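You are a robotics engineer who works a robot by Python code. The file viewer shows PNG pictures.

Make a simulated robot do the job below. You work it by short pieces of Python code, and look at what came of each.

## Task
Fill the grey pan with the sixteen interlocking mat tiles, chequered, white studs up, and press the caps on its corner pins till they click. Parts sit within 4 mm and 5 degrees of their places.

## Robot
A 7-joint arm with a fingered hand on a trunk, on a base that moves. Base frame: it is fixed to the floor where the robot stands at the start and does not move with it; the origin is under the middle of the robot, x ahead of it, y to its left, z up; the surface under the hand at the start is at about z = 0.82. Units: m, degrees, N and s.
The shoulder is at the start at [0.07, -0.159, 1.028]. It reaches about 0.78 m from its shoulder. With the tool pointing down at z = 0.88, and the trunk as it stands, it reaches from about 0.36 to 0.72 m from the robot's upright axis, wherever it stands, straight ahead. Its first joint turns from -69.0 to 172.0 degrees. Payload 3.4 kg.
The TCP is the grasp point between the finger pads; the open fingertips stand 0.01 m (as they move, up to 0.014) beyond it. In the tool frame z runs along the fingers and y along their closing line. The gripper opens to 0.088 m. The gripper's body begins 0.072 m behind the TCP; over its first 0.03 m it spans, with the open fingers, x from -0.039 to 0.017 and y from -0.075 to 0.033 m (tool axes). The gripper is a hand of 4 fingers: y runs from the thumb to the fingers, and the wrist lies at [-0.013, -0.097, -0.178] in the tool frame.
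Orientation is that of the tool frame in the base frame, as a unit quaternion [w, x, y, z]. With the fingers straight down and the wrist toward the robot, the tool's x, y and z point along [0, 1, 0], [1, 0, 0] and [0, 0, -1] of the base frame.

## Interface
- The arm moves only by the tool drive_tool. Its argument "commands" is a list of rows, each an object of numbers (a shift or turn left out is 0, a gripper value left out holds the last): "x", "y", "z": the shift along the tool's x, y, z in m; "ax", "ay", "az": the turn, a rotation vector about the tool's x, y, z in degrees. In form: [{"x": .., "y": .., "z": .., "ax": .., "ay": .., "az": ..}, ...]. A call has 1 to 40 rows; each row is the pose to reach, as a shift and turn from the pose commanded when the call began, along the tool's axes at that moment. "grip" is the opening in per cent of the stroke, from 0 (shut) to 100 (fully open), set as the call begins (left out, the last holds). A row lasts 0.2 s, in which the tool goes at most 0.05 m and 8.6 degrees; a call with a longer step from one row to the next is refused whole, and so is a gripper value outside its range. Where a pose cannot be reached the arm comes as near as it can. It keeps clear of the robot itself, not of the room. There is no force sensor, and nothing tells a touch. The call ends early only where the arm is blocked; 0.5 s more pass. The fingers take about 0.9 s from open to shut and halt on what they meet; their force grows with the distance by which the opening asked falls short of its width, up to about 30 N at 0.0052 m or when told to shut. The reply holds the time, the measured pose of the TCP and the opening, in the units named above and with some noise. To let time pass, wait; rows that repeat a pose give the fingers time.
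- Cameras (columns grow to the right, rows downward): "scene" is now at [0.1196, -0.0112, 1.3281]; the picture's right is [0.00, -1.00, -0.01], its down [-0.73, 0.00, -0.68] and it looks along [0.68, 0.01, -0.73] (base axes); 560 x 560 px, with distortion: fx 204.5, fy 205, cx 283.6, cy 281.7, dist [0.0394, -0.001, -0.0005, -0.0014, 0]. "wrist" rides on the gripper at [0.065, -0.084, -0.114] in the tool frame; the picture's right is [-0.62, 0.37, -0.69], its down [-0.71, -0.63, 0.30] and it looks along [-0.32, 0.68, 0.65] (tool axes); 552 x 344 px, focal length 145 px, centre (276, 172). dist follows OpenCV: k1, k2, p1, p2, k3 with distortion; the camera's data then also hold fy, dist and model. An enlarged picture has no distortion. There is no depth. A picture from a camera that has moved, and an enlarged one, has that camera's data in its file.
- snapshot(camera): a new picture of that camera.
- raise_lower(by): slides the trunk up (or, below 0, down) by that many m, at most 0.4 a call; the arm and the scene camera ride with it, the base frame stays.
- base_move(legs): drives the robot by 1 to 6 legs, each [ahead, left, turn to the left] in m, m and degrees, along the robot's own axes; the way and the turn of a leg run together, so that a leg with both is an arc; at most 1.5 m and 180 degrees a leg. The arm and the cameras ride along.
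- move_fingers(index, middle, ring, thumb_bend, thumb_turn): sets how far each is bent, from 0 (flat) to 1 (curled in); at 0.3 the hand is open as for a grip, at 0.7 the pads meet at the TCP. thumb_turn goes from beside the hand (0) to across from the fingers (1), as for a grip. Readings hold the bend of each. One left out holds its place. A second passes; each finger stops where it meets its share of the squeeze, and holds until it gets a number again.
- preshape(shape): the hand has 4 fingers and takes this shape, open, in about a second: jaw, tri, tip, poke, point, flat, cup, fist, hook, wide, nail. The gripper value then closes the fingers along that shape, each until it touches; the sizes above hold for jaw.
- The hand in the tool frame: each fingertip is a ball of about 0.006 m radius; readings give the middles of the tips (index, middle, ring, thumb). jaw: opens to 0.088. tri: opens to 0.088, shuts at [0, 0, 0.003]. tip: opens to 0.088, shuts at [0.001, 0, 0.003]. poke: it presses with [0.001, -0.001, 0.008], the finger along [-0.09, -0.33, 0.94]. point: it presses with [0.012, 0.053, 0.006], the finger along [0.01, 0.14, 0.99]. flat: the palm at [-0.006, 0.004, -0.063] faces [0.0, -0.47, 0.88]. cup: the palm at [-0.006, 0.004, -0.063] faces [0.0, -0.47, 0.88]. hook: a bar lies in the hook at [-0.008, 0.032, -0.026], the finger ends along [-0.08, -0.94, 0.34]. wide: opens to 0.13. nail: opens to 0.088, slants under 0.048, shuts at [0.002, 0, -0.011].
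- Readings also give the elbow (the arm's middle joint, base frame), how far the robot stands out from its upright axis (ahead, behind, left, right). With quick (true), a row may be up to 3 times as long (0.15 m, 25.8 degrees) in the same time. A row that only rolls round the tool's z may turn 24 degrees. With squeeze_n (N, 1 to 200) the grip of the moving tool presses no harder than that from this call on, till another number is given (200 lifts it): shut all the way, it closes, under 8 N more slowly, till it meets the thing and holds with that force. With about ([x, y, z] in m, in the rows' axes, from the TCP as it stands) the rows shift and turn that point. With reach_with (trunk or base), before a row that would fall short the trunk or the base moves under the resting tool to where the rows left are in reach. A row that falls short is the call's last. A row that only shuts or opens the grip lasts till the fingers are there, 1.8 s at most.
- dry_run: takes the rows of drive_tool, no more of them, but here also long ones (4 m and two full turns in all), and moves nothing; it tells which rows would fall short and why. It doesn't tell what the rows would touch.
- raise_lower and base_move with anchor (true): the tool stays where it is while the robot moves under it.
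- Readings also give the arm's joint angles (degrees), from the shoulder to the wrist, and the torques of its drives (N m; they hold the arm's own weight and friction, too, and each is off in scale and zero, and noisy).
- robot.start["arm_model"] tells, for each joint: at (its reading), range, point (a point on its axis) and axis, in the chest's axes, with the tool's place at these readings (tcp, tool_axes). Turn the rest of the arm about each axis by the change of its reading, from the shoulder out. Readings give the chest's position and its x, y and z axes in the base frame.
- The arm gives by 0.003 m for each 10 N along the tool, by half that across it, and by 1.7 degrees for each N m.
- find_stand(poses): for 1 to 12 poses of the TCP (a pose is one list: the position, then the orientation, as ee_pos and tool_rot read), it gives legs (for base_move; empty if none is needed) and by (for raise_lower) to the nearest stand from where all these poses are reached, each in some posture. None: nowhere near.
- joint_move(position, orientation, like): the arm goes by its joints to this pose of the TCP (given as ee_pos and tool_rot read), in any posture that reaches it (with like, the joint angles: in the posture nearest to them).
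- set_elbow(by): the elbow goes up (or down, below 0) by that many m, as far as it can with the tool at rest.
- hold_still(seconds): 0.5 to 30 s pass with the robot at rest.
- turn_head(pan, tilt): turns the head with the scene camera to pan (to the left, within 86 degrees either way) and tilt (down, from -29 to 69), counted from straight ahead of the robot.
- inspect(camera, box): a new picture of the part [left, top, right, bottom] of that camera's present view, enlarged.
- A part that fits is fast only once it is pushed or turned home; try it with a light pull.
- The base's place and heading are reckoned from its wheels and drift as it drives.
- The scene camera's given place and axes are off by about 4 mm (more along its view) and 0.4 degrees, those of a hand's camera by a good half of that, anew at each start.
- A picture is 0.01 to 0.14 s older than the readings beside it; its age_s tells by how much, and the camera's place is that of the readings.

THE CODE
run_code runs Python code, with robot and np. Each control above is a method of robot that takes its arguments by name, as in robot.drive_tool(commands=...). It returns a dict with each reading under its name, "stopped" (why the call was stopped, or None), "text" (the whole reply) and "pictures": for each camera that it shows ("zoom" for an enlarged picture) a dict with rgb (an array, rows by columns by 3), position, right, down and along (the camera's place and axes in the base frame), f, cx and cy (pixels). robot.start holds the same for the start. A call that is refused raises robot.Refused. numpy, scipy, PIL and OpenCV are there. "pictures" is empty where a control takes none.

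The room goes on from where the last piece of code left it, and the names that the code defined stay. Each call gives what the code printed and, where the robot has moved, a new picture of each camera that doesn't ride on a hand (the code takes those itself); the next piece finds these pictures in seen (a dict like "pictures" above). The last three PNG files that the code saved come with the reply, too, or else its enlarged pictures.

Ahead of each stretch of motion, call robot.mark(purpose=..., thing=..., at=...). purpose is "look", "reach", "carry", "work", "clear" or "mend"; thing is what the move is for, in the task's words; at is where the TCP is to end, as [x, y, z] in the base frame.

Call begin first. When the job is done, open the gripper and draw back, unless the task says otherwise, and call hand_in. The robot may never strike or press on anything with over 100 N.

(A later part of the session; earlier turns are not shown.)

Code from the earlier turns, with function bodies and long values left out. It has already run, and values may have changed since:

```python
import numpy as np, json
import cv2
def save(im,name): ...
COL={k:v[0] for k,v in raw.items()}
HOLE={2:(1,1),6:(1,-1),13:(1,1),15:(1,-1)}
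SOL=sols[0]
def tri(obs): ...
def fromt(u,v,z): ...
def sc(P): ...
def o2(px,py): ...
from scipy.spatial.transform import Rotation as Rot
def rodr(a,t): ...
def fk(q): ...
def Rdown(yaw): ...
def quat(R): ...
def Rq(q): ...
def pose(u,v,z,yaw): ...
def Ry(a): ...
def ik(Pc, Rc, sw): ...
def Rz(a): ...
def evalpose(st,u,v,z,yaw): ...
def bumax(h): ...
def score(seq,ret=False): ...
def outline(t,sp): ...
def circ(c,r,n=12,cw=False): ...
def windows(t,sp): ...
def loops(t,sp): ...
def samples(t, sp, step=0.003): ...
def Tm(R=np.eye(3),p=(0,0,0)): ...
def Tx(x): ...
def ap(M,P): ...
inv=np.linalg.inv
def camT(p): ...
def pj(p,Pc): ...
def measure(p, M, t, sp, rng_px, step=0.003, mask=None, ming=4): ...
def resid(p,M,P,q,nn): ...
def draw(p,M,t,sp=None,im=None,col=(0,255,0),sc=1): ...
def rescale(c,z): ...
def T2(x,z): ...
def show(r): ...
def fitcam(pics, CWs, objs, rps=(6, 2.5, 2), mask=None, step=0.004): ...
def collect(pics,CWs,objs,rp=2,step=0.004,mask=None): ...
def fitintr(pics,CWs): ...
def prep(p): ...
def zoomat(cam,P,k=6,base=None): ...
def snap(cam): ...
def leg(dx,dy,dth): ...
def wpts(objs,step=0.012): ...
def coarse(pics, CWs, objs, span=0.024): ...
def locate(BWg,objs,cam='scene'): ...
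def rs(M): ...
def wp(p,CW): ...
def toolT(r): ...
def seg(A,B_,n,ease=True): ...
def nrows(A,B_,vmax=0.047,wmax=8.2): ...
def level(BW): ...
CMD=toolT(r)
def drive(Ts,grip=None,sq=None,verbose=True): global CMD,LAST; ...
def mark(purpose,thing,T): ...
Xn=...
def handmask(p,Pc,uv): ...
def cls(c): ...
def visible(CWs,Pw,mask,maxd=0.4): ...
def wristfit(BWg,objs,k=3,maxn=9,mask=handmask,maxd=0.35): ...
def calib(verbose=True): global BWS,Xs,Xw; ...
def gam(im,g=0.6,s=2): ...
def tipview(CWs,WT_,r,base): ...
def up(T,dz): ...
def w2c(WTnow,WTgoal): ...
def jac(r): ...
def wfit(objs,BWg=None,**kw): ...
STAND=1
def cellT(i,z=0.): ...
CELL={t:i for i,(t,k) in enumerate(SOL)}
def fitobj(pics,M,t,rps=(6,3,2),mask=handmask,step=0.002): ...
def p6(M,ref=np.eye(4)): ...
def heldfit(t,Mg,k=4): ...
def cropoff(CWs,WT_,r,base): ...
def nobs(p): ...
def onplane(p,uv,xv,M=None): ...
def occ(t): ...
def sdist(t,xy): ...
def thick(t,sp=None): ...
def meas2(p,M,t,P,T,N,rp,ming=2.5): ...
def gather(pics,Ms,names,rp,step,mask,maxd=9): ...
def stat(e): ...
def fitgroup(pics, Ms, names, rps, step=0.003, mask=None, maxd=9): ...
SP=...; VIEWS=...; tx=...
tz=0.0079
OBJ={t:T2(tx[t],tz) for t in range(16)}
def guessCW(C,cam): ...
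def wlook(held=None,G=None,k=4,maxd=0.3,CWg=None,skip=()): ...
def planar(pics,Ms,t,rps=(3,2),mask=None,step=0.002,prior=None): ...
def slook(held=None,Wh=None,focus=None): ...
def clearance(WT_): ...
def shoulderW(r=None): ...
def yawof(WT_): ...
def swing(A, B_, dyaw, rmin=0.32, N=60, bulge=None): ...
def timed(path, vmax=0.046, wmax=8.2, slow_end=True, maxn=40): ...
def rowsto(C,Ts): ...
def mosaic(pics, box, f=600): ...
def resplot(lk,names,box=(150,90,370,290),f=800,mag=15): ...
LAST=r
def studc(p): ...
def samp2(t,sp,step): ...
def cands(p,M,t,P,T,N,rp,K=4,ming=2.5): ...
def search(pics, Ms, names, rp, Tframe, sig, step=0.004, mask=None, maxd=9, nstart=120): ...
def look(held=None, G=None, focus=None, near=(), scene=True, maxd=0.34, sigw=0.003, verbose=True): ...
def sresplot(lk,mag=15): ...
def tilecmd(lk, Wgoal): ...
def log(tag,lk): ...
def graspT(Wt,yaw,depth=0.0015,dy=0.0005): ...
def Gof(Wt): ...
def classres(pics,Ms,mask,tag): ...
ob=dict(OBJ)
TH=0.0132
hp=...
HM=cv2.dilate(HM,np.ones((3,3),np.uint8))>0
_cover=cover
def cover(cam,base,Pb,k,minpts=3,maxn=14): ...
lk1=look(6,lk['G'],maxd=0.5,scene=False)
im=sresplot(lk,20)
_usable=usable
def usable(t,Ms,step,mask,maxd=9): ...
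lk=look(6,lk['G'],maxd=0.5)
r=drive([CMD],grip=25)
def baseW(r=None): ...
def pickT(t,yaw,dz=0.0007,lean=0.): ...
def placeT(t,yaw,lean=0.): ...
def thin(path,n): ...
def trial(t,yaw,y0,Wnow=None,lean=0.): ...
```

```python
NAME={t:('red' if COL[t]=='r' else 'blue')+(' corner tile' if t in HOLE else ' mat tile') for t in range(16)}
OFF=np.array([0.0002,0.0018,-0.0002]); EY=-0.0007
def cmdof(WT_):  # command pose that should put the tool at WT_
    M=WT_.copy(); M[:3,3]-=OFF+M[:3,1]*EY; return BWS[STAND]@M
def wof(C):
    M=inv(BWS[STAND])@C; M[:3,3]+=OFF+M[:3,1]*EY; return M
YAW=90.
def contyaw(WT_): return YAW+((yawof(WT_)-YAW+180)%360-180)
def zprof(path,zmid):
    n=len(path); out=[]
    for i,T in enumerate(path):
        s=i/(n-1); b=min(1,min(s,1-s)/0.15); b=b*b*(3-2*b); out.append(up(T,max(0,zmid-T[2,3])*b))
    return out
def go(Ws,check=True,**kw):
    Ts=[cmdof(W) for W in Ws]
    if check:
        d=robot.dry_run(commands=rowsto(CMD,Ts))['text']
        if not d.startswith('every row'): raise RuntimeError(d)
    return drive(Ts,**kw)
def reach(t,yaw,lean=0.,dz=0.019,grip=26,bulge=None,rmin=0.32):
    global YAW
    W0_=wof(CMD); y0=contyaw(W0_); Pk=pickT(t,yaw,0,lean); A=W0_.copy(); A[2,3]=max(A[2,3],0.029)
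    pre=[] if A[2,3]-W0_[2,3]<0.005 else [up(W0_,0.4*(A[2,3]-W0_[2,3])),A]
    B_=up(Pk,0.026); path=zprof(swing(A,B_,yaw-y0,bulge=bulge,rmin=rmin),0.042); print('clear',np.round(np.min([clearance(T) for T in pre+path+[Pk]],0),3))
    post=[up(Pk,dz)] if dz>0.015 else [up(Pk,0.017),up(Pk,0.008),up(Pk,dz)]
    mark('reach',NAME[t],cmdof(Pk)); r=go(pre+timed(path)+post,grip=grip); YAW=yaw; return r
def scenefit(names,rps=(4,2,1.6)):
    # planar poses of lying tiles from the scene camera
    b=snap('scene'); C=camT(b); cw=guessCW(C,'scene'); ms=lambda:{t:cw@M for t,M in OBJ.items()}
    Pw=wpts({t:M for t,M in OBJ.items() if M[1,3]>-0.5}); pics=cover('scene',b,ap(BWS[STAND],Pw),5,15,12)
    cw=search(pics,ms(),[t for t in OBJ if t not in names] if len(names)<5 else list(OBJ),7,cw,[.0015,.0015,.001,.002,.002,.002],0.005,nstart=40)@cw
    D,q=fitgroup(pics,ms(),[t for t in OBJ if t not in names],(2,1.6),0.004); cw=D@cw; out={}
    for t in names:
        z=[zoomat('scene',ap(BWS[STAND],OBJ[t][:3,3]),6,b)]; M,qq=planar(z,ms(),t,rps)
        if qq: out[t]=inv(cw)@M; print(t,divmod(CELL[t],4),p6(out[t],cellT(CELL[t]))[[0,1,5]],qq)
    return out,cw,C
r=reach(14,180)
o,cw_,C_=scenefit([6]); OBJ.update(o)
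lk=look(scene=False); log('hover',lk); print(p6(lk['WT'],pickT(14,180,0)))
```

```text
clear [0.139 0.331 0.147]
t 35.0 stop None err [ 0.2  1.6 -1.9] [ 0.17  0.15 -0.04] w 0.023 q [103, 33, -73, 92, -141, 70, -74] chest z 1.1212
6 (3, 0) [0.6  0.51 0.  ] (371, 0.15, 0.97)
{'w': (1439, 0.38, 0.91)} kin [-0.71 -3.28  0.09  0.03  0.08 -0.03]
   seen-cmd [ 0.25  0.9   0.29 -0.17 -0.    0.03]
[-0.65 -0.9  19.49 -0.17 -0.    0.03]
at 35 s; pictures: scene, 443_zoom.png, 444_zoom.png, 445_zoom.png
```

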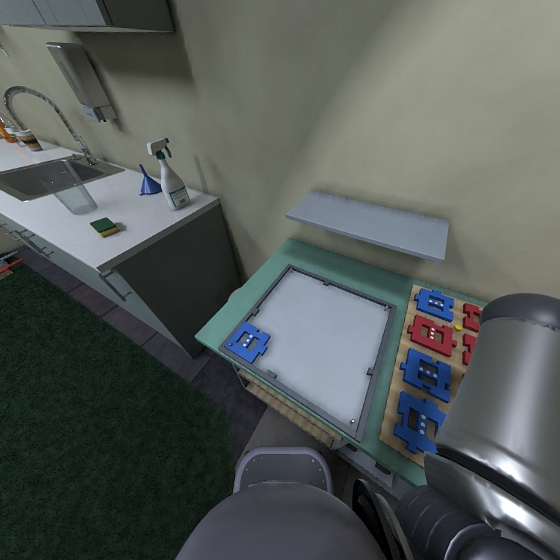

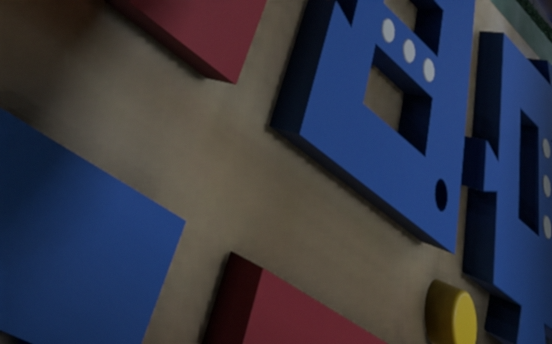

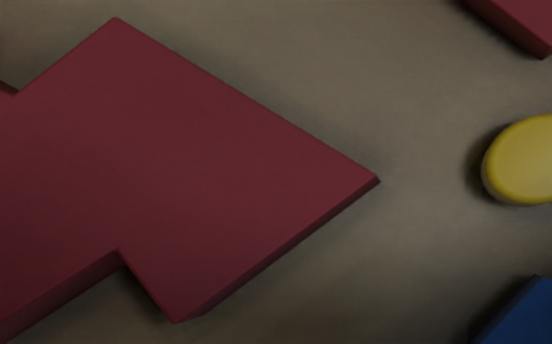

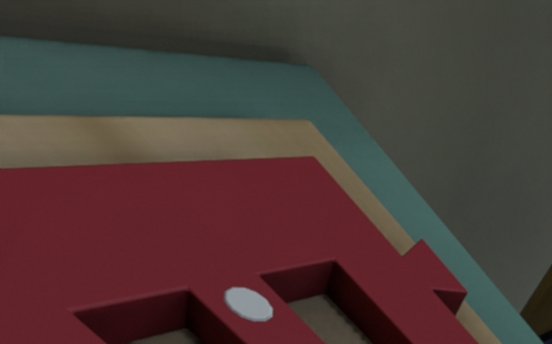

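```python
ZG=0.0006
def descend(t,yaw,lk,lean=0.):
    Pk=pickT(t,yaw,ZG,lean); Pk[:3,3]+=Pk[:3,1]*0.0003; h=lk['WT'][2,3]-Pk[2,3]
    hs=[x for x in (0.0145,0.005) if x<h-0.002]+[0]
    r=drive([w2c(lk['WT'],up(Pk,x)) for x in hs]); print(r['chest axes'][2]); return r
def carry(t,yaw,lean=0.,bulge=None,rmin=0.32,hov=None,goal=None):
    global YAW,GUESS
    k=SOL[CELL[t]][1]; dy={0:0,1:-90,2:180 if yaw<0 else -180,3:90}[k]
    Pk=pickT(t,yaw,ZG,lean); TGn=inv(Pk)@T2(tx[t],tz); TGn[1,3]-=0.0003; GUESS=inv(Xn@Xw)@TGn
    W0_=wof(CMD); A=up(W0_,0.030); Pl=(cellT(CELL[t]) if goal is None else goal)@inv(TGn); hov=hov or (0.0155 if t in HOLE else 0.0035)
    path=zprof(swing(A,up(Pl,TH+0.019),dy,bulge=bulge,rmin=rmin),0.042); post=[up(Pl,TH+hov)] if t in HOLE else [up(Pl,TH+0.009),up(Pl,TH+hov)]
    print('clear',np.round(np.min([clearance(T) for T in path+post],0),3))
    Ts=[cmdof(W) for W in [up(W0_,0.012),A]+timed(path)+post]
    d=robot.dry_run(commands=rowsto(CMD,Ts))['text']
    if not d.startswith('every row'): raise RuntimeError(d)
    r=drive([CMD],grip=14.5); print(r['fingertips'])
    mark('carry',NAME[t],cmdof(Pl)); r=drive(Ts); YAW=yaw+dy; OBJ.pop(t,None); print(r['fingertips'],r['chest axes'][2]); return r
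def neighbours(t):
    r_,c_=divmod(CELL[t],4)
    return [s for s in OBJ if s!='pan' and s!=t and s in PLACED and abs(CELL[s]//4-r_)<=1 and abs(CELL[s]%4-c_)<=1]
PLACED={6}
def dense_outline(t):
    l=outline(t,SP); return np.concatenate([np.linspace(a,b,max(2,int(np.linalg.norm(b-a)/0.004)),endpoint=False) for a,b in zip(l,np.roll(l,-1,0))])
def polysd(t,xy):
    Ls=loops(t,SP); l=Ls[1] if t=='pan' else Ls[0]; c=(l*1000).astype(np.float32).reshape(-1,1,2)
    d=np.array([cv2.pointPolygonTest(c,(float(x*1000),float(y*1000)),True) for x,y in xy])/1000
    return d if t=='pan' else -d
def gapmin(t,W,ob):
    P=dense_outline(t); P=np.c_[P,np.zeros(len(P))]; a=np.arctan2(W[1,0],W[0,0]); c=ap(W,np.array([0,0,-TH])); Wf=T2([c[0],c[1],a],0); out={}
    for s in ['pan']+neighbours(t):
        out[s]=polysd(s,ap(inv(ob[s])@Wf,P)[:,:2]).min()
        if s!='pan':
            Q=dense_outline(s); out[s]=min(out[s],polysd(t,ap(inv(Wf)@ob[s],np.c_[Q,np.zeros(len(Q))])[:,:2]).min())
    return out
from scipy.optimize import minimize
def besttarget(t,ob,pull=0.45):
    Cn=cellT(CELL[t]); mk=lambda x:Tm(Rz(x[2])@Cn[:3,:3],Cn[:3,3]+[x[0]/1000,x[1]/1000,0])
    def f(x):
        g=np.array(list(gapmin(t,mk(x),ob).values()))*1000
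        return np.log(np.exp(-g/0.1).sum())*0.1+pull*(x[0]**2+x[1]**2+1.5*x[2]**2)
    o=minimize(f,np.zeros(3),method='Nelder-Mead',options=dict(xatol=0.02,fatol=0.005,initial_simplex=np.vstack([np.zeros(3),np.eye(3)*0.2]))); return mk(o.x)
def status(t,lk,tgt=None):
    print('tile',p6(lk['W'],cellT(CELL[t])),'in hand',p6(Xn@Xw@lk['G'],Xn@Xw@GUESS),'gaps',{k:round(v*1000,2) for k,v in gapmin(t,lk['W'],lk['ob']).items() if v<0.004})
    for s in neighbours(t): print('   nb',s,p6(lk['ob'][s],cellT(CELL[s]))[[0,1,5]],'was',p6(OBJ[s],cellT(CELL[s]))[[0,1,5]])
def hoverlook(t,G=None,tag='hover'):
    lk=look(t,GUESS if G is None else G,near=neighbours(t),maxd=0.4); log(tag,lk); status(t,lk); return lk
descend(14,180,lk); r=carry(14,180)
lk=hoverlook(14); tgt=besttarget(14,lk['ob']); print('target',p6(tgt,cellT(CELL[14])),gapmin(14,tgt,lk['ob']))
save(resplot(lk,list(lk['Ms']),box=(100,60,380,344),f=560,mag=15),'a.png'); save(sresplot(lk),'b.png')
```

```text
t 35.9 stop None err [1.2 0.2 1.7] [ 0.01  0.33 -0.07] w 0.023 q [102, 34, -70, 91, -140, 69, -73] chest z 1.1213
[0.001, -0.0106, 0.9999]
clear [0.151 0.347 0.148]
t 37.0 stop None err [1.5 1.1 0.3] [0.09 0.25 0.01] w 0.0147 q [101, 34, -70, 91, -140, 69, -73] chest z 1.1212
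[[0.0071, 0.0107, 0.003], [-0.0081, 0.0118, 0.0019], [-0.0214, -0.0061, -0.0492], [0.0003, -0.0122, 0.0018]]
t 42.7 stop None err [1.6 0.9 1. ] [ 0.11 -0.12 -0.19] w 0.011 q [127, -12, 13, 94, -101, 21, 64] chest z 1.1222
[[0.0075, 0.0125, 0.0027], [-0.0078, 0.0118, 0.0041], [-0.0204, -0.006, -0.0473], [0.0003, -0.0117, 0.0032]] [0.0009, -0.0097, 1.0]
{'w': (1207, 0.24, 0.88), 'wh': (295, 0.14, 0.83), 's': (1123, 0.14, 0.92), 'sh': (367, 0.39, 0.75)} kin [-0.32 -2.48  0.77  0.03 -0.02 -0.03]
   seen-cmd [ 0.28  0.87  0.31 -0.18 -0.09 -0.04]
tile [-0.26  0.22 11.36  6.92  5.72  2.64] in hand [ 0.35  0.47  5.84 -7.1   5.81 -2.69] gaps {'pan': np.float64(-3.02), 6: np.float64(-3.21)}
   nb 6 [ 0.45  0.55 -0.05] was [0.6  0.51 0.  ]
target [ 0.2   0.19  0.    0.    0.   -0.05] {'pan': np.float64(0.0004853267023117474), 6: np.float64(0.00044699859619140624)}
at 43 s; pictures: scene, a.png, b.png
```

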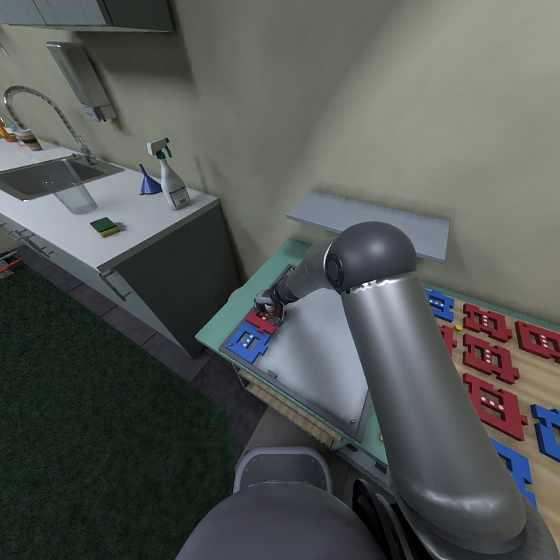

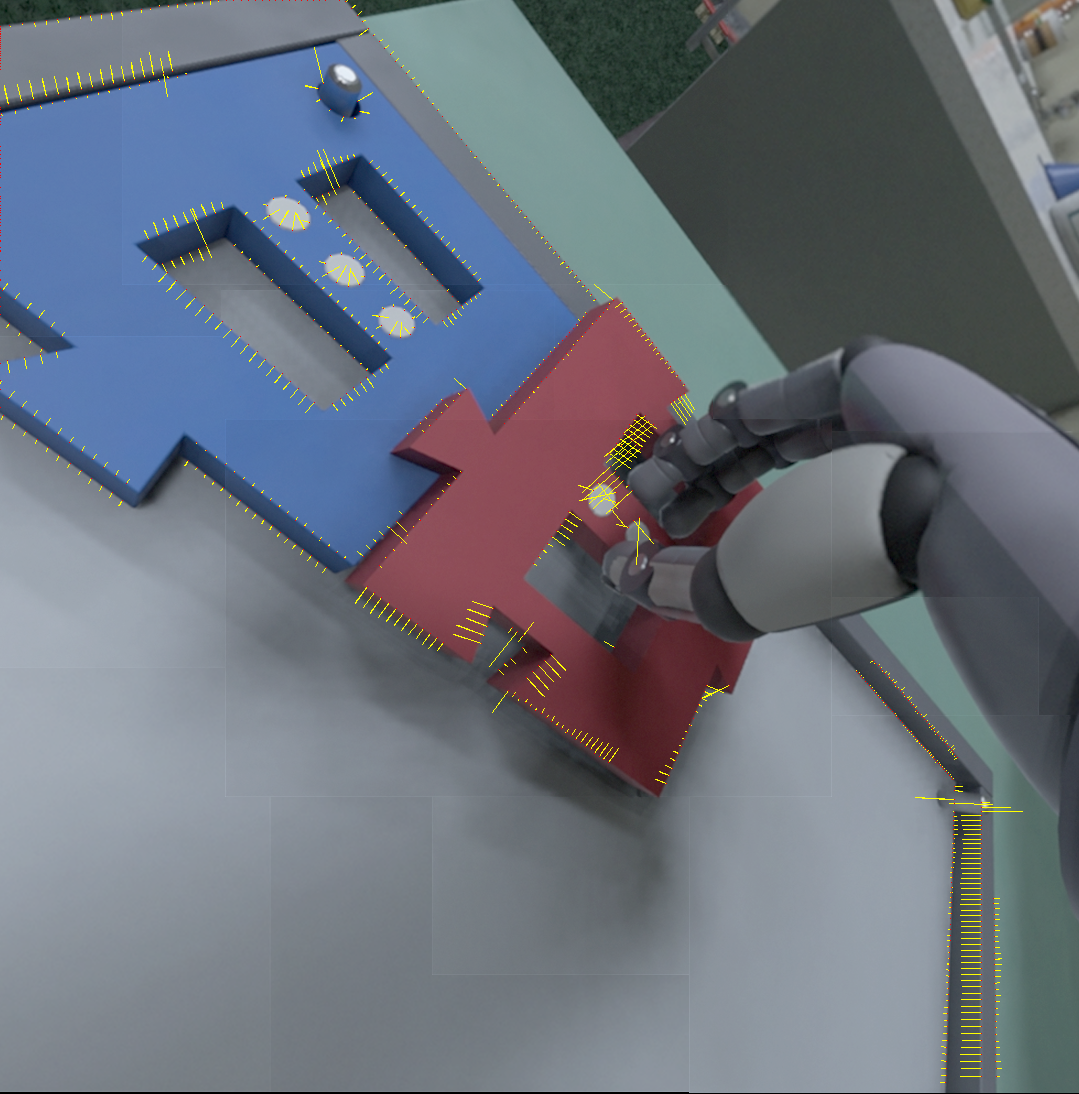

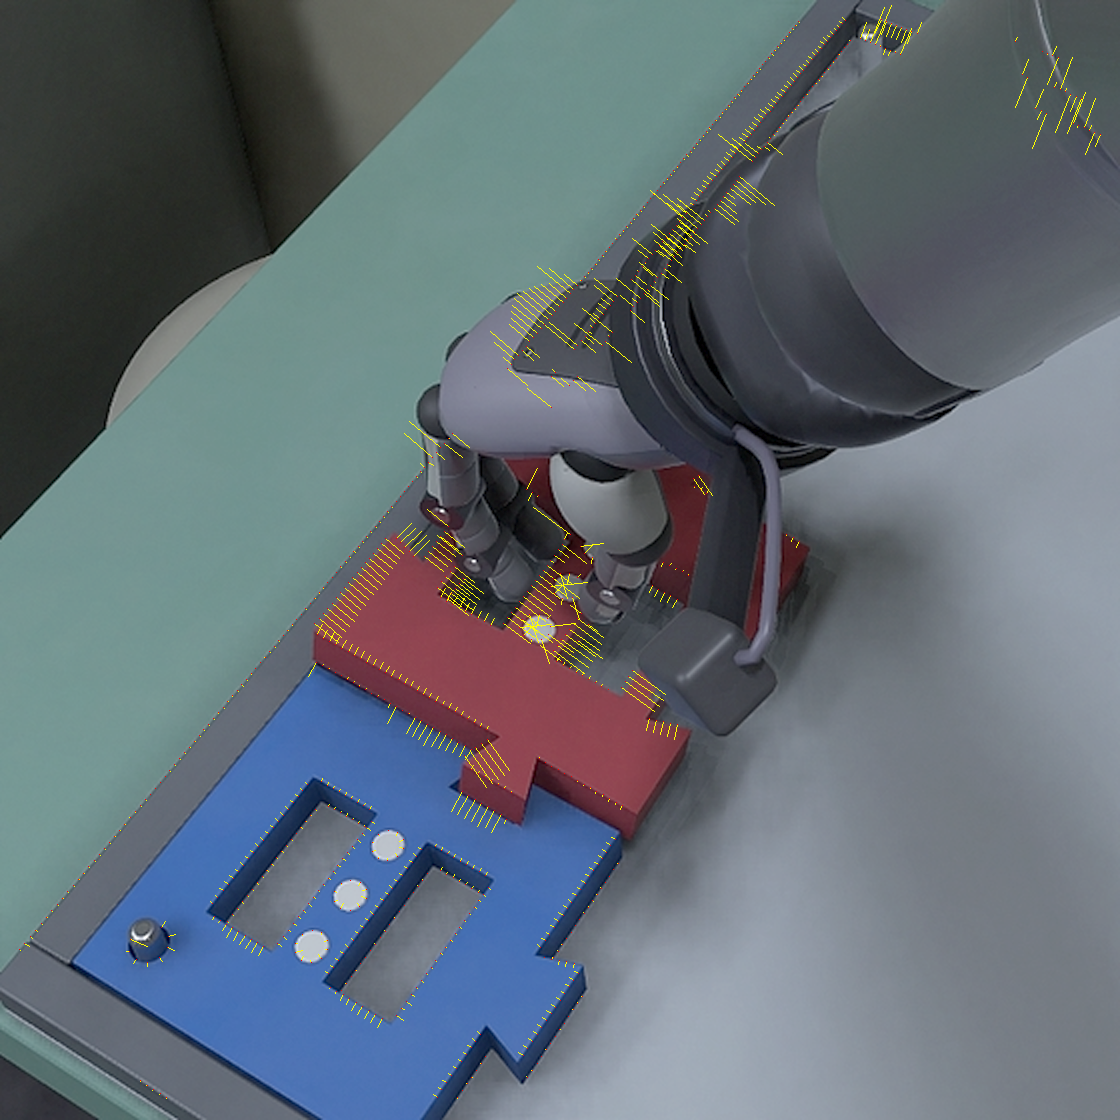

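```python
print(r['text'])
w=snap('wrist'); z=zoomat('wrist',CMD[:3,3],6,w); save(gam(z['rgb']),'a.png')
ps=snap('scene'); z=zoomat('scene',CMD[:3,3],6,ps); save(gam(z['rgb'][180:380,180:380],0.7,5),'b.png')
z=zoomat('scene',ap(BWS[1],np.array([0.0,-0.5,0])),2.5,ps); save(gam(z['rgb'],0.7,1.6),'c.png')
```

```text
t: 42.7
ee_pos: [0.7221, 0.279, 0.8565]
tool_rot: [0.001, 0.051, 0.999, -0.001]
grip_width: 0.011
shape: tri
bend: [0.64, 0.64, 0.95, 0.65, 1.0]
fingertips: [[0.0075, 0.0125, 0.0027], [-0.0078, 0.0118, 0.0041], [-0.0204, -0.006, -0.0473], [0.0003, -0.0117, 0.0032]]
joint angles: [127.3, -12.1, 12.8, 94.2, -101.1, 21.1, 63.9]
joint torques: [11.68, 3.17, 1.05, -2.74, 0.1, 0.02, -0.1]
elbow: [0.5965, 0.0626, 1.2552]
joints allow a turn about the tool's z of: [10.0, -100.0]
trunk travel left (down, up): [-0.739, 0.101]
robot x, y, heading: [0.2759, 0.0253, 24.4]
stands out: [0.553, 0.259, 0.248, 0.234]
chest position: [0.2822, 0.0123, 1.1222]
chest axes: [[0.9106, 0.4133, 0.0032], [-0.4133, 0.9106, 0.0092], [0.0009, -0.0097, 1.0]]
head pan, tilt: [0.1, 47.6]
at 43 s; pictures: a.png, b.png, c.png
```

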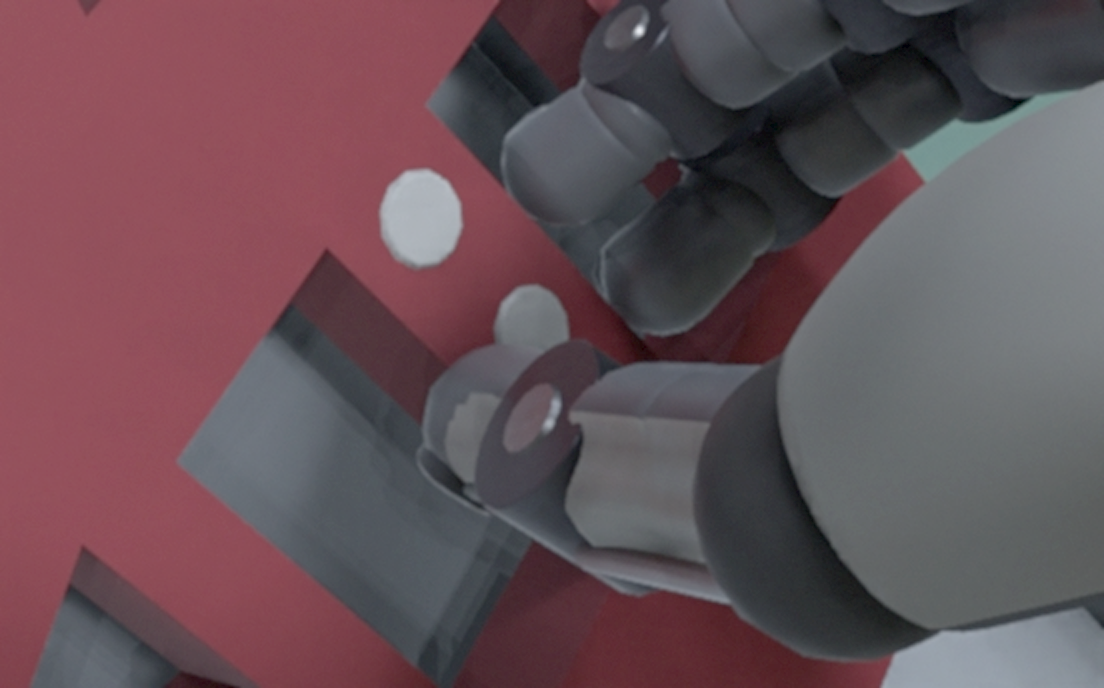

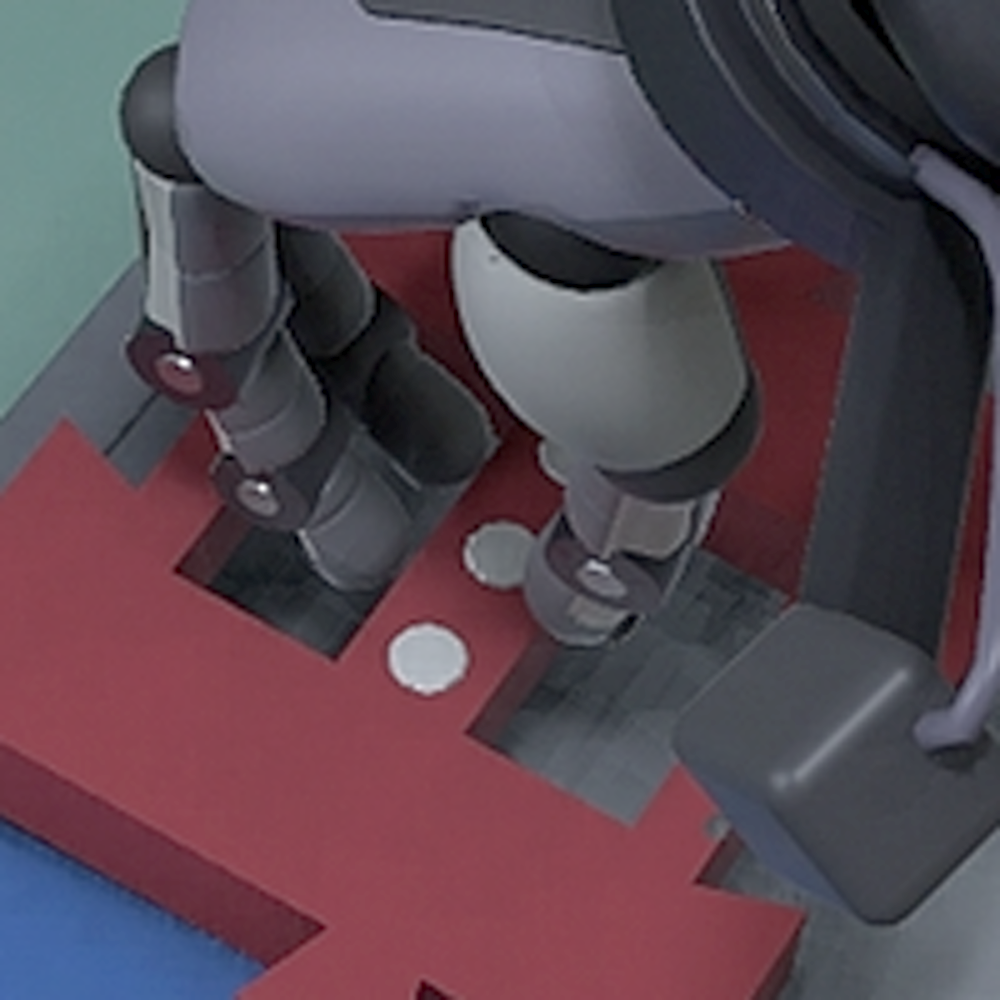

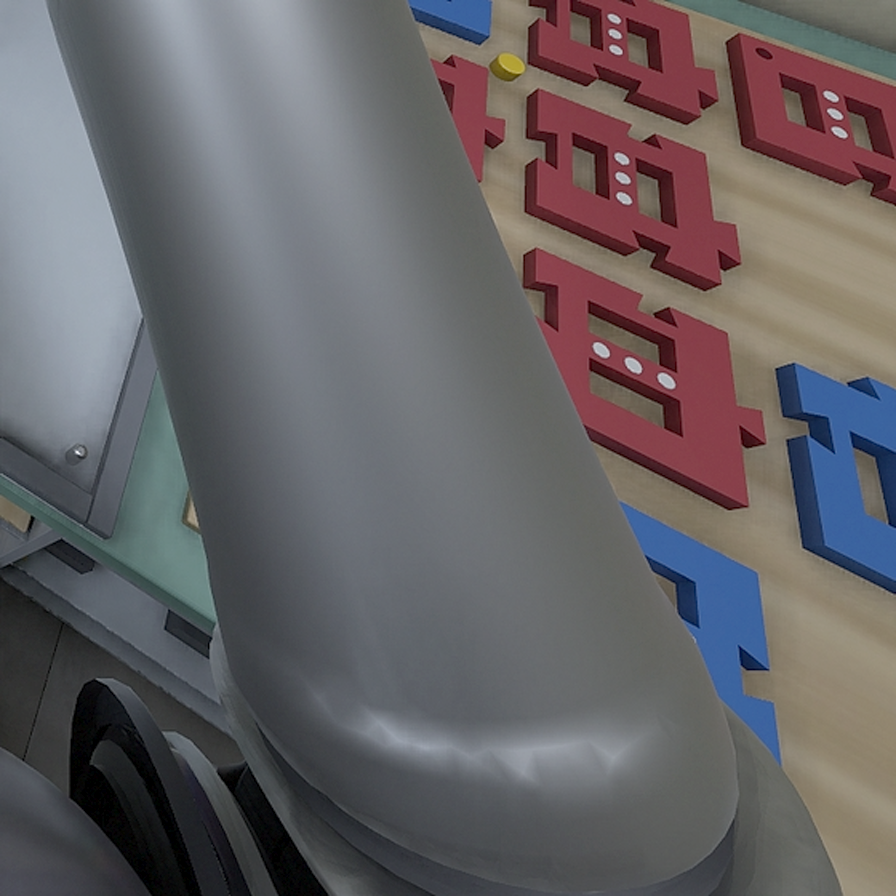

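```python
print('free 12.8: thumb IP',onplane(prep(zoomat('wrist',CMD[:3,3],6,w)),np.array([532,417])/2,0.0085),'index DIP',onplane(zoomat('wrist',CMD[:3,3],6,w),np.array([626,30])/2,0.0135))
mark('mend',NAME[14],cmdof(cellT(CELL[14])))
r=drive([CMD],grip=24); print(r['fingertips'],r['chest axes'][2])
lk=hoverlook(14,lk['G'],'dropped')
lk=hoverlook(14,lk['G'],'dropped')
save(resplot(lk,list(lk['Ms']),box=(150,100,350,300),f=760,mag=15),'a.png'); save(sresplot(lk),'b.png')
```

```text
free 12.8: thumb IP [  8.5 -21.6 -15.2] index DIP [13.5 21.1 -6.3]
t 43.7 stop None err [ 1.1  1.4 -0.5] [ 0.11 -0.12 -0.19] w 0.0198 q [127, -12, 13, 94, -101, 21, 64] chest z 1.1221
[[0.0079, 0.0162, 0.0043], [-0.0079, 0.0158, 0.0034], [-0.0204, -0.006, -0.0473], [0.0004, -0.0181, 0.0031]] [0.0012, -0.0098, 1.0]
{'w': (1232, 0.23, 0.89), 'wh': (548, 0.14, 0.94), 's': (1120, 0.15, 0.93), 'sh': (467, 0.15, 0.93)} kin [-0.57 -1.45  2.06  0.2  -0.12 -0.02]
   seen-cmd [ 0.73  0.55 -0.74 -0.21 -0.08 -0.04]
tile [-0.35 -1.17 11.9   8.08  5.69  2.96] in hand [ 0.89 -0.6   4.26 -8.29  5.77 -3.01] gaps {'pan': np.float64(-3.0), 6: np.float64(-3.47)}
   nb 6 [ 0.44  0.59 -0.04] was [0.6  0.51 0.  ]
{'w': (1247, 0.23, 0.89), 'wh': (567, 0.13, 0.94), 's': (1120, 0.16, 0.93), 'sh': (470, 0.15, 0.92)} kin [-0.57 -1.45  2.06  0.21 -0.12 -0.02]
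   seen-cmd [ 0.73  0.55 -0.74 -0.2  -0.08 -0.04]
tile [-0.36 -1.18 11.89  8.09  5.69  2.95] in hand [ 0.89 -0.6   4.27 -8.29  5.78 -3.  ] gaps {'pan': np.float64(-3.0), 6: np.float64(-3.46)}
   nb 6 [ 0.44  0.59 -0.04] was [0.6  0.51 0.  ]
at 44 s; pictures: scene, a.png, b.png
```

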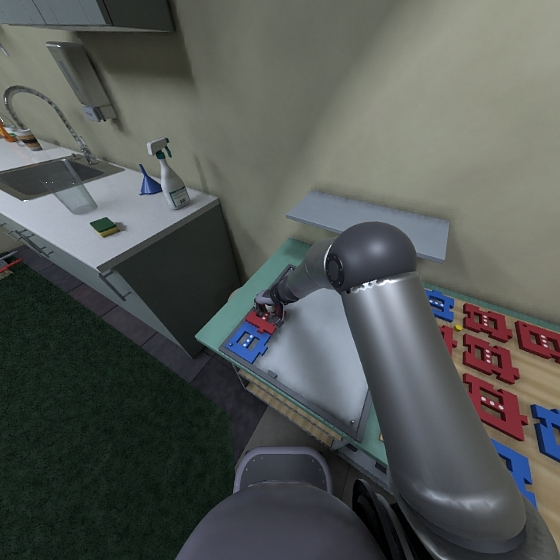

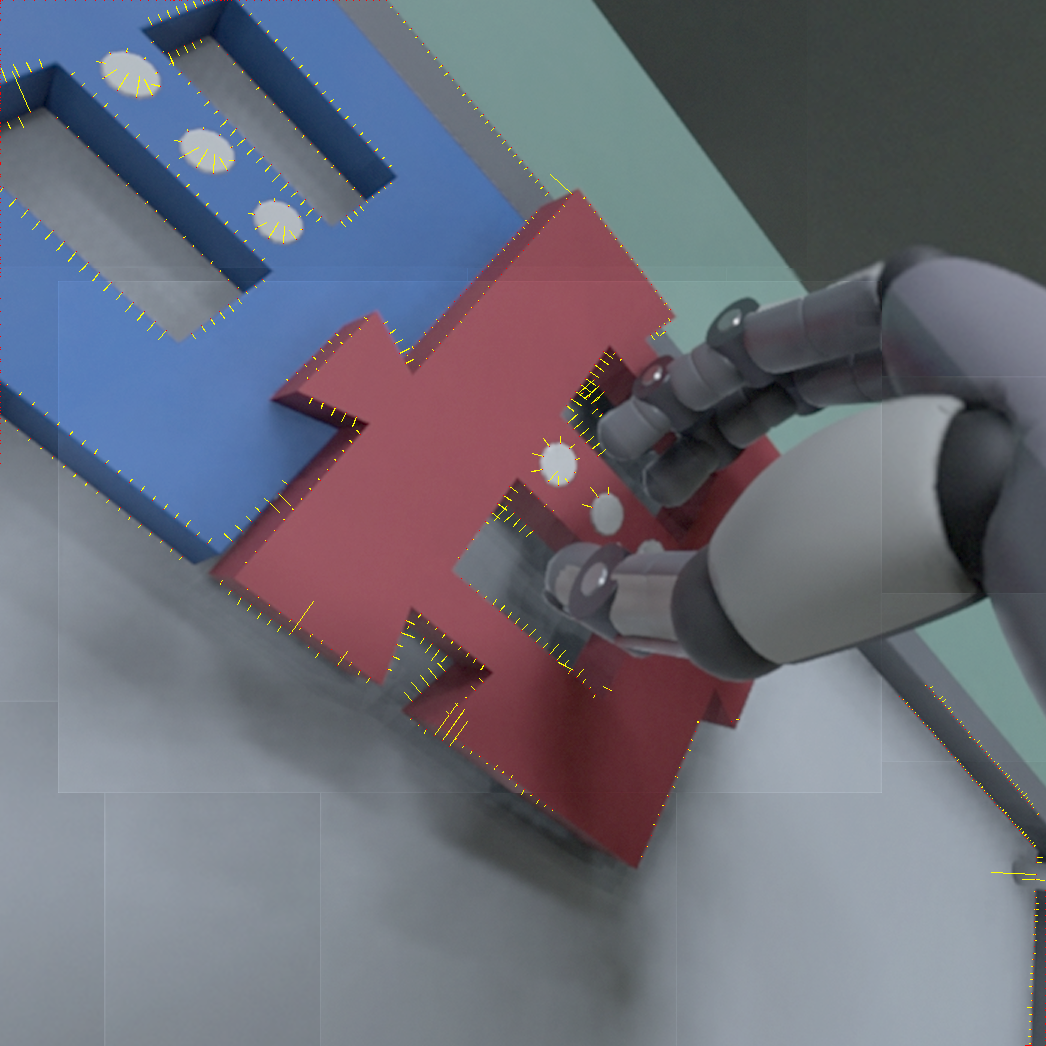

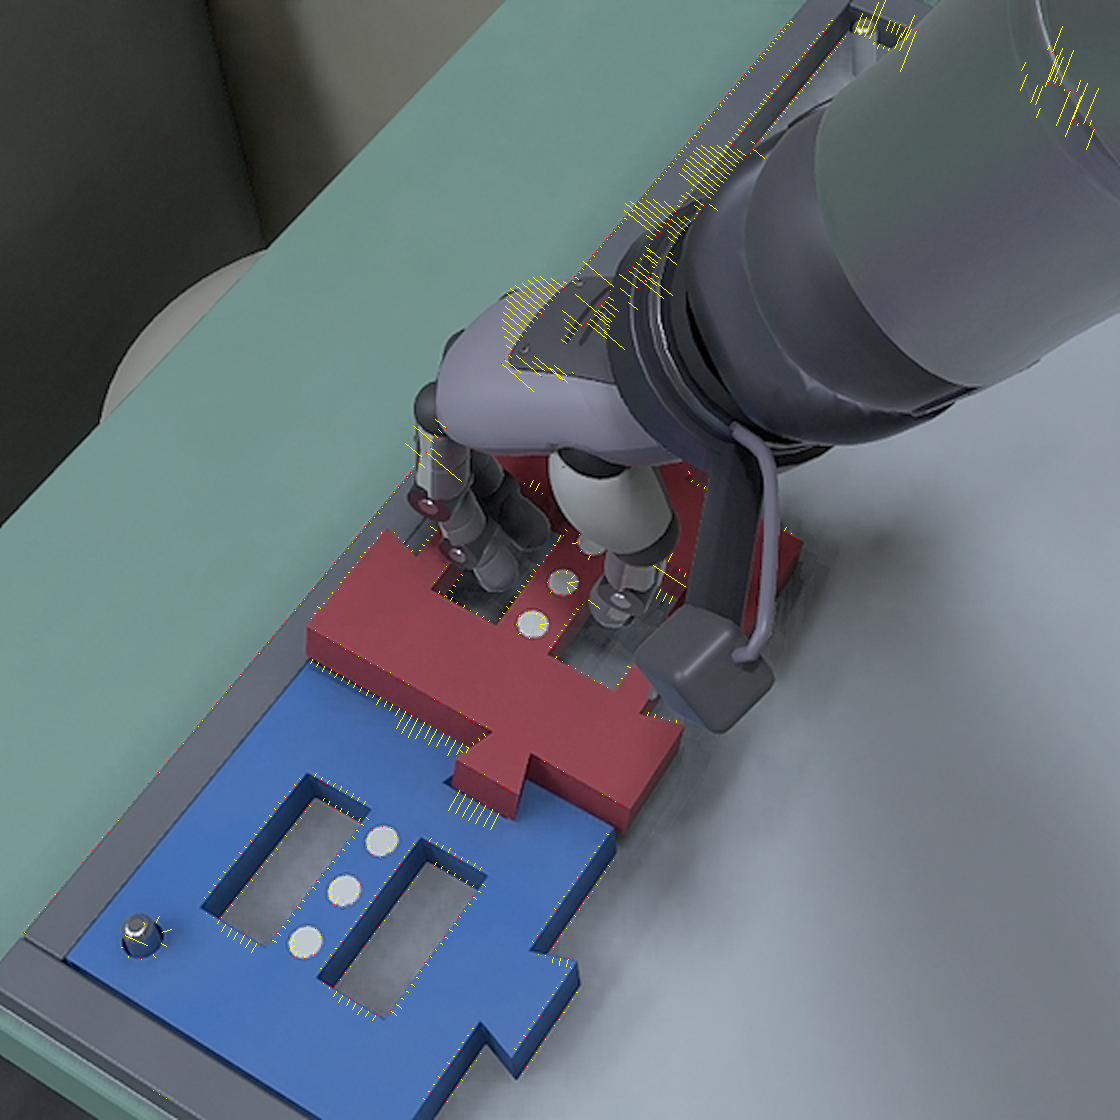

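```python
TGn=inv(pickT(14,180,-0.0003))@T2(tx[14],tz); TGn[1,3]-=0.0003
gp=lk['W']@inv(TGn); A_=w2c(lk['WT'],gp)
r=drive(seg(CMD,A_,2,False)); print(r['chest axes'][2])
r=drive([CMD],grip=0,sq=18); print(r['fingertips'],r['chest axes'][2])
tgt=besttarget(14,lk['ob']); hv=w2c(gp,up(tgt,TH+0.004)@inv(TGn))
r=drive([up(CMD,0.006)]+seg(up(CMD,0.006),hv,2,False)); print(r['fingertips'],r['chest axes'][2])
GUESS=inv(Xn@Xw)@TGn
lk=hoverlook(14)
w=snap('wrist'); z=zoomat('wrist',CMD[:3,3],6,w); save(gam(z['rgb']),'a.png')
```

```text
t 44.8 stop None err [ 1.3  1.5 -0.4] [-0.25 -0.38 -0.2 ] w 0.0196 q [122, -2, 16, 94, -98, 27, 52] chest z 1.1221
[0.0009, -0.0097, 1.0]
t 45.9 stop None err [ 2.3  0.1 -0.8] [-0.03 -0.39 -0.07] w 0.0091 q [122, -2, 15, 94, -98, 27, 52] chest z 1.1207
[[0.0071, 0.0104, 0.0043], [-0.0073, 0.0111, 0.0036], [-0.021, -0.0061, -0.0485], [-0.0004, -0.0113, 0.0026]] [0.0014, -0.0097, 1.0]
t 47.3 stop None err [1.8 0.6 0.2] [-0.03 -0.19 -0.19] w 0.0087 q [127, -12, 13, 94, -100, 21, 62] chest z 1.1207
[[0.0071, 0.0104, 0.0043], [-0.0077, 0.0107, 0.0028], [-0.0213, -0.0045, -0.0551], [-0.0004, -0.0113, 0.0026]] [0.0015, -0.0094, 1.0]
{'w': (1255, 0.22, 0.88), 'wh': (564, 0.24, 0.88), 's': (1213, 0.16, 0.93), 'sh': (692, 0.23, 0.96)} kin [-0.59 -1.58  0.66  0.14 -0.06 -0.07]
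   seen-cmd [ 1.12  1.06 -1.3   0.1  -0.12  0.09]
tile [ 0.51  0.89 16.52 -0.71 -0.53  0.36] in hand [ 0.06  0.18  0.12  1.02 -0.49 -0.27] gaps {'pan': np.float64(-0.29), 6: np.float64(0.38)}
   nb 6 [ 0.45  0.53 -0.02] was [0.6  0.51 0.  ]
at 47 s; pictures: scene, a.png
```

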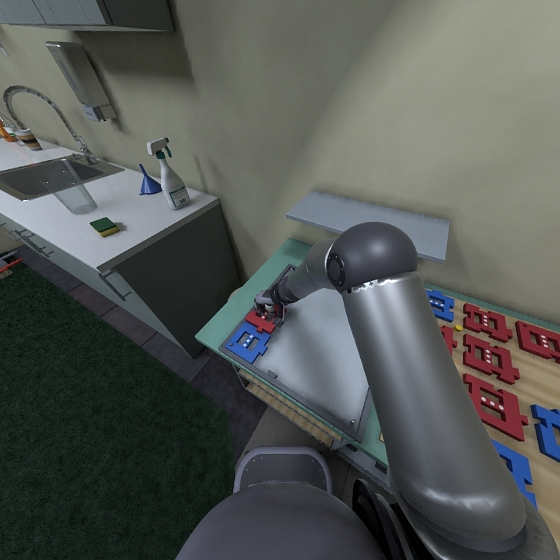

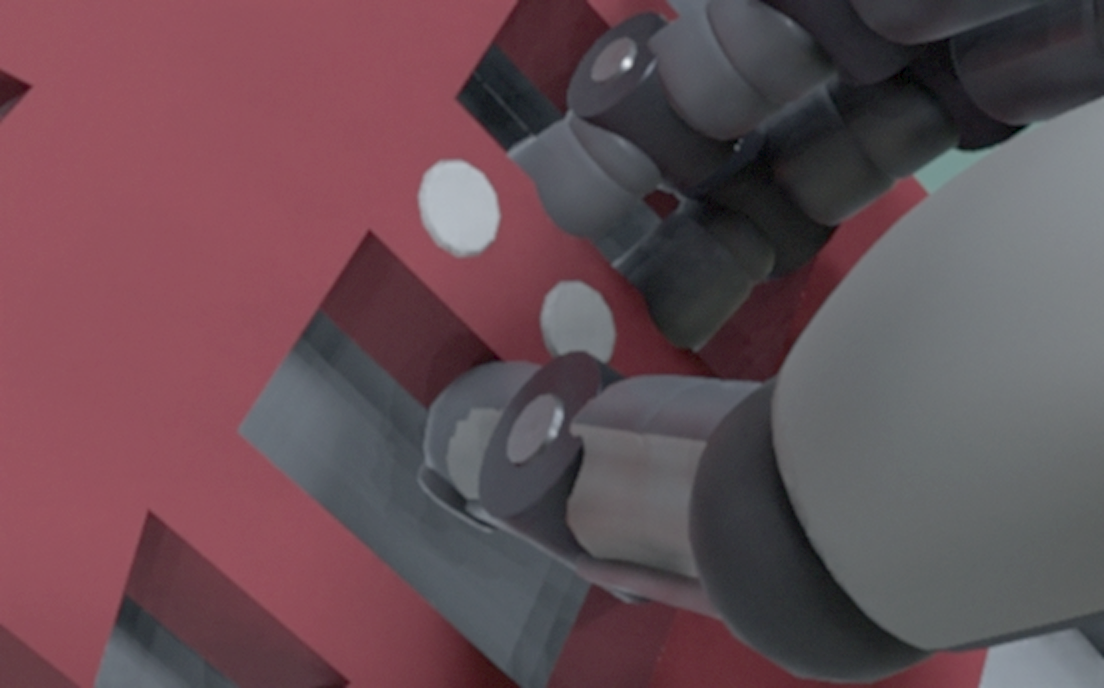

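```python
def delta(lk,tgt):
    c=ap(lk['W'],np.array([0,0,-TH])); return np.r_[(c[:2]-tgt[:2,3])*1000,p6(lk['W'],tgt)[5]]
def align(t,lk,h=0.0016):
    tgt=besttarget(t,lk['ob']); print('target',p6(tgt,cellT(CELL[t]))[[0,1,5]],'off',np.round(delta(lk,tgt),2))
    z0=lk['W'][2,3]; rows=[tilecmd(lk,up(tgt,TH+h))]
    if z0>TH+0.008: rows=[tilecmd(lk,up(tgt,z0-0.0007)),tilecmd(lk,up(tgt,z0-0.005))]+rows
    drive(rows); return hoverlook(t,lk['G'],'align')
lk=align(14,lk)
tgt=besttarget(14,lk['ob']); print('target',p6(tgt,cellT(CELL[14]))[[0,1,5]],'off',np.round(delta(lk,tgt),2))
```

```text
target [ 0.19  0.21 -0.02] off [0.44 0.52 0.37]
t 48.5 stop None err [ 1.6  1.2 -2.2] [ 0.14 -0.11 -0.11] w 0.0087 q [126, -10, 14, 95, -99, 20, 61] chest z 1.1207
{'w': (960, 0.23, 0.89), 'wh': (492, 0.24, 0.86), 's': (1245, 0.14, 0.95), 'sh': (580, 0.16, 0.95)} kin [-1.46 -2.14  0.98  0.09 -0.08 -0.04]
   seen-cmd [ 0.58  1.12 -1.29 -0.07 -0.06 -0.08]
tile [-0.38  0.24 14.85 -0.21  0.1  -0.2 ] in hand [ 0.09  0.15  0.08  1.05 -0.45 -0.25] gaps {'pan': np.float64(0.38), 6: np.float64(-0.29)}
   nb 6 [ 0.44  0.59 -0.02] was [0.6  0.51 0.  ]
target [ 0.15  0.18 -0.03] off [-0.55  0.01 -0.17]
at 49 s; pictures: scene, 555_zoom.png, 556_zoom.png, 557_zoom.png
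```

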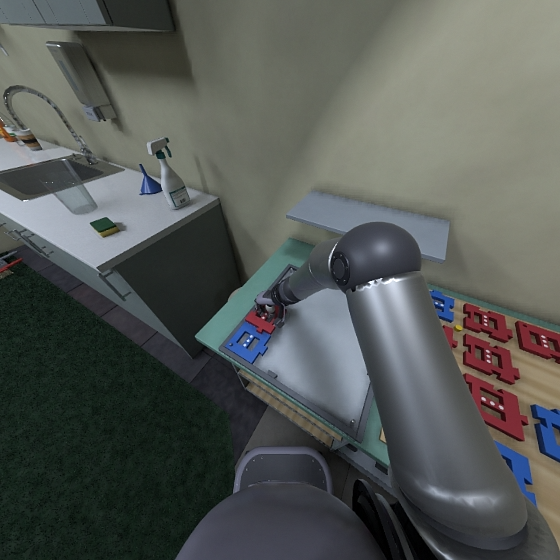

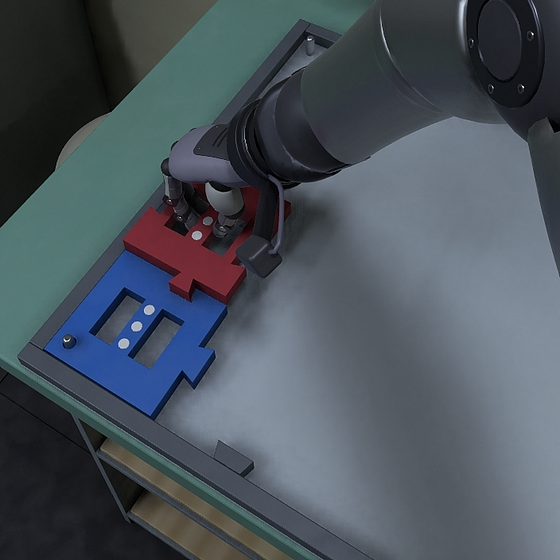

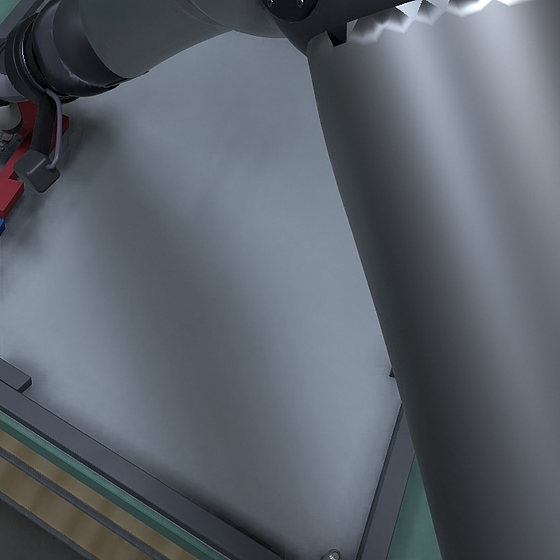

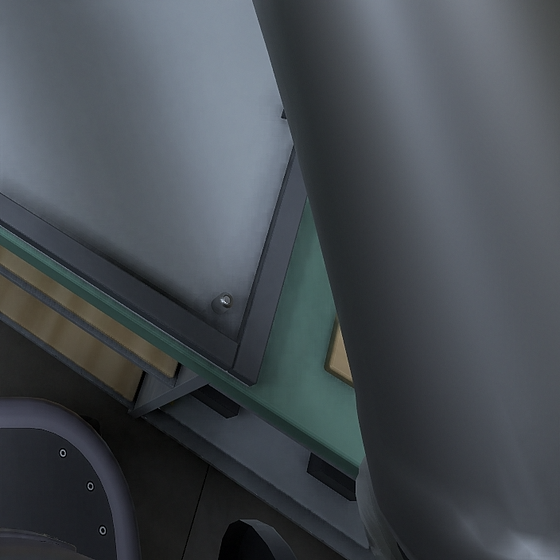

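```python
def enter(t,lk,depth=0.003,gain=1.):
    tgt=besttarget(t,lk['ob']); d=delta(lk,tgt); print('target',p6(tgt,cellT(CELL[t]))[[0,1,5]],'off',np.round(d,2))
    g=tgt.copy(); g[:2,3]+=(1-gain)*d[:2]/1000; g[:3,:3]=Rz((1-gain)*d[2])@g[:3,:3]; z0=lk['W'][2,3]
    r=drive([tilecmd(lk,up(g,max(TH+0.0012,z0-0.001))),tilecmd(lk,up(g,TH+0.0003)),tilecmd(lk,up(g,TH-depth))]); print(r['chest axes'][2]); return hoverlook(t,lk['G'],'enter')
lk=enter(14,lk)
save(resplot(lk,list(lk['Ms']),box=(150,100,350,300),f=760,mag=0),'a.png')
```

```text
target [ 0.15  0.18 -0.03] off [-0.55  0.01 -0.17]
t 49.6 stop None err [ 0.7  0.7 -0.8] [0.35 0.1  0.07] w 0.0087 q [126, -10, 14, 94, -98, 20, 60] chest z 1.1207
[0.0015, -0.0095, 1.0]
{'w': (1092, 0.22, 0.9), 'wh': (456, 0.23, 0.91), 's': (1144, 0.15, 0.94), 'sh': (586, 0.13, 0.96)} kin [ 0.67 -1.7   1.11  0.09  0.01 -0.12]
   seen-cmd [ 0.66  1.35 -0.76 -0.3   0.08 -0.29]
tile [ 0.22  0.21 10.76  0.32  0.42 -0.05] in hand [ 0.1  -0.06  0.05  0.51 -0.16 -0.45] gaps {'pan': np.float64(0.42), 6: np.float64(0.4)}
   nb 6 [ 0.41  0.6  -0.04] was [0.6  0.51 0.  ]
at 50 s; pictures: scene, a.png
```

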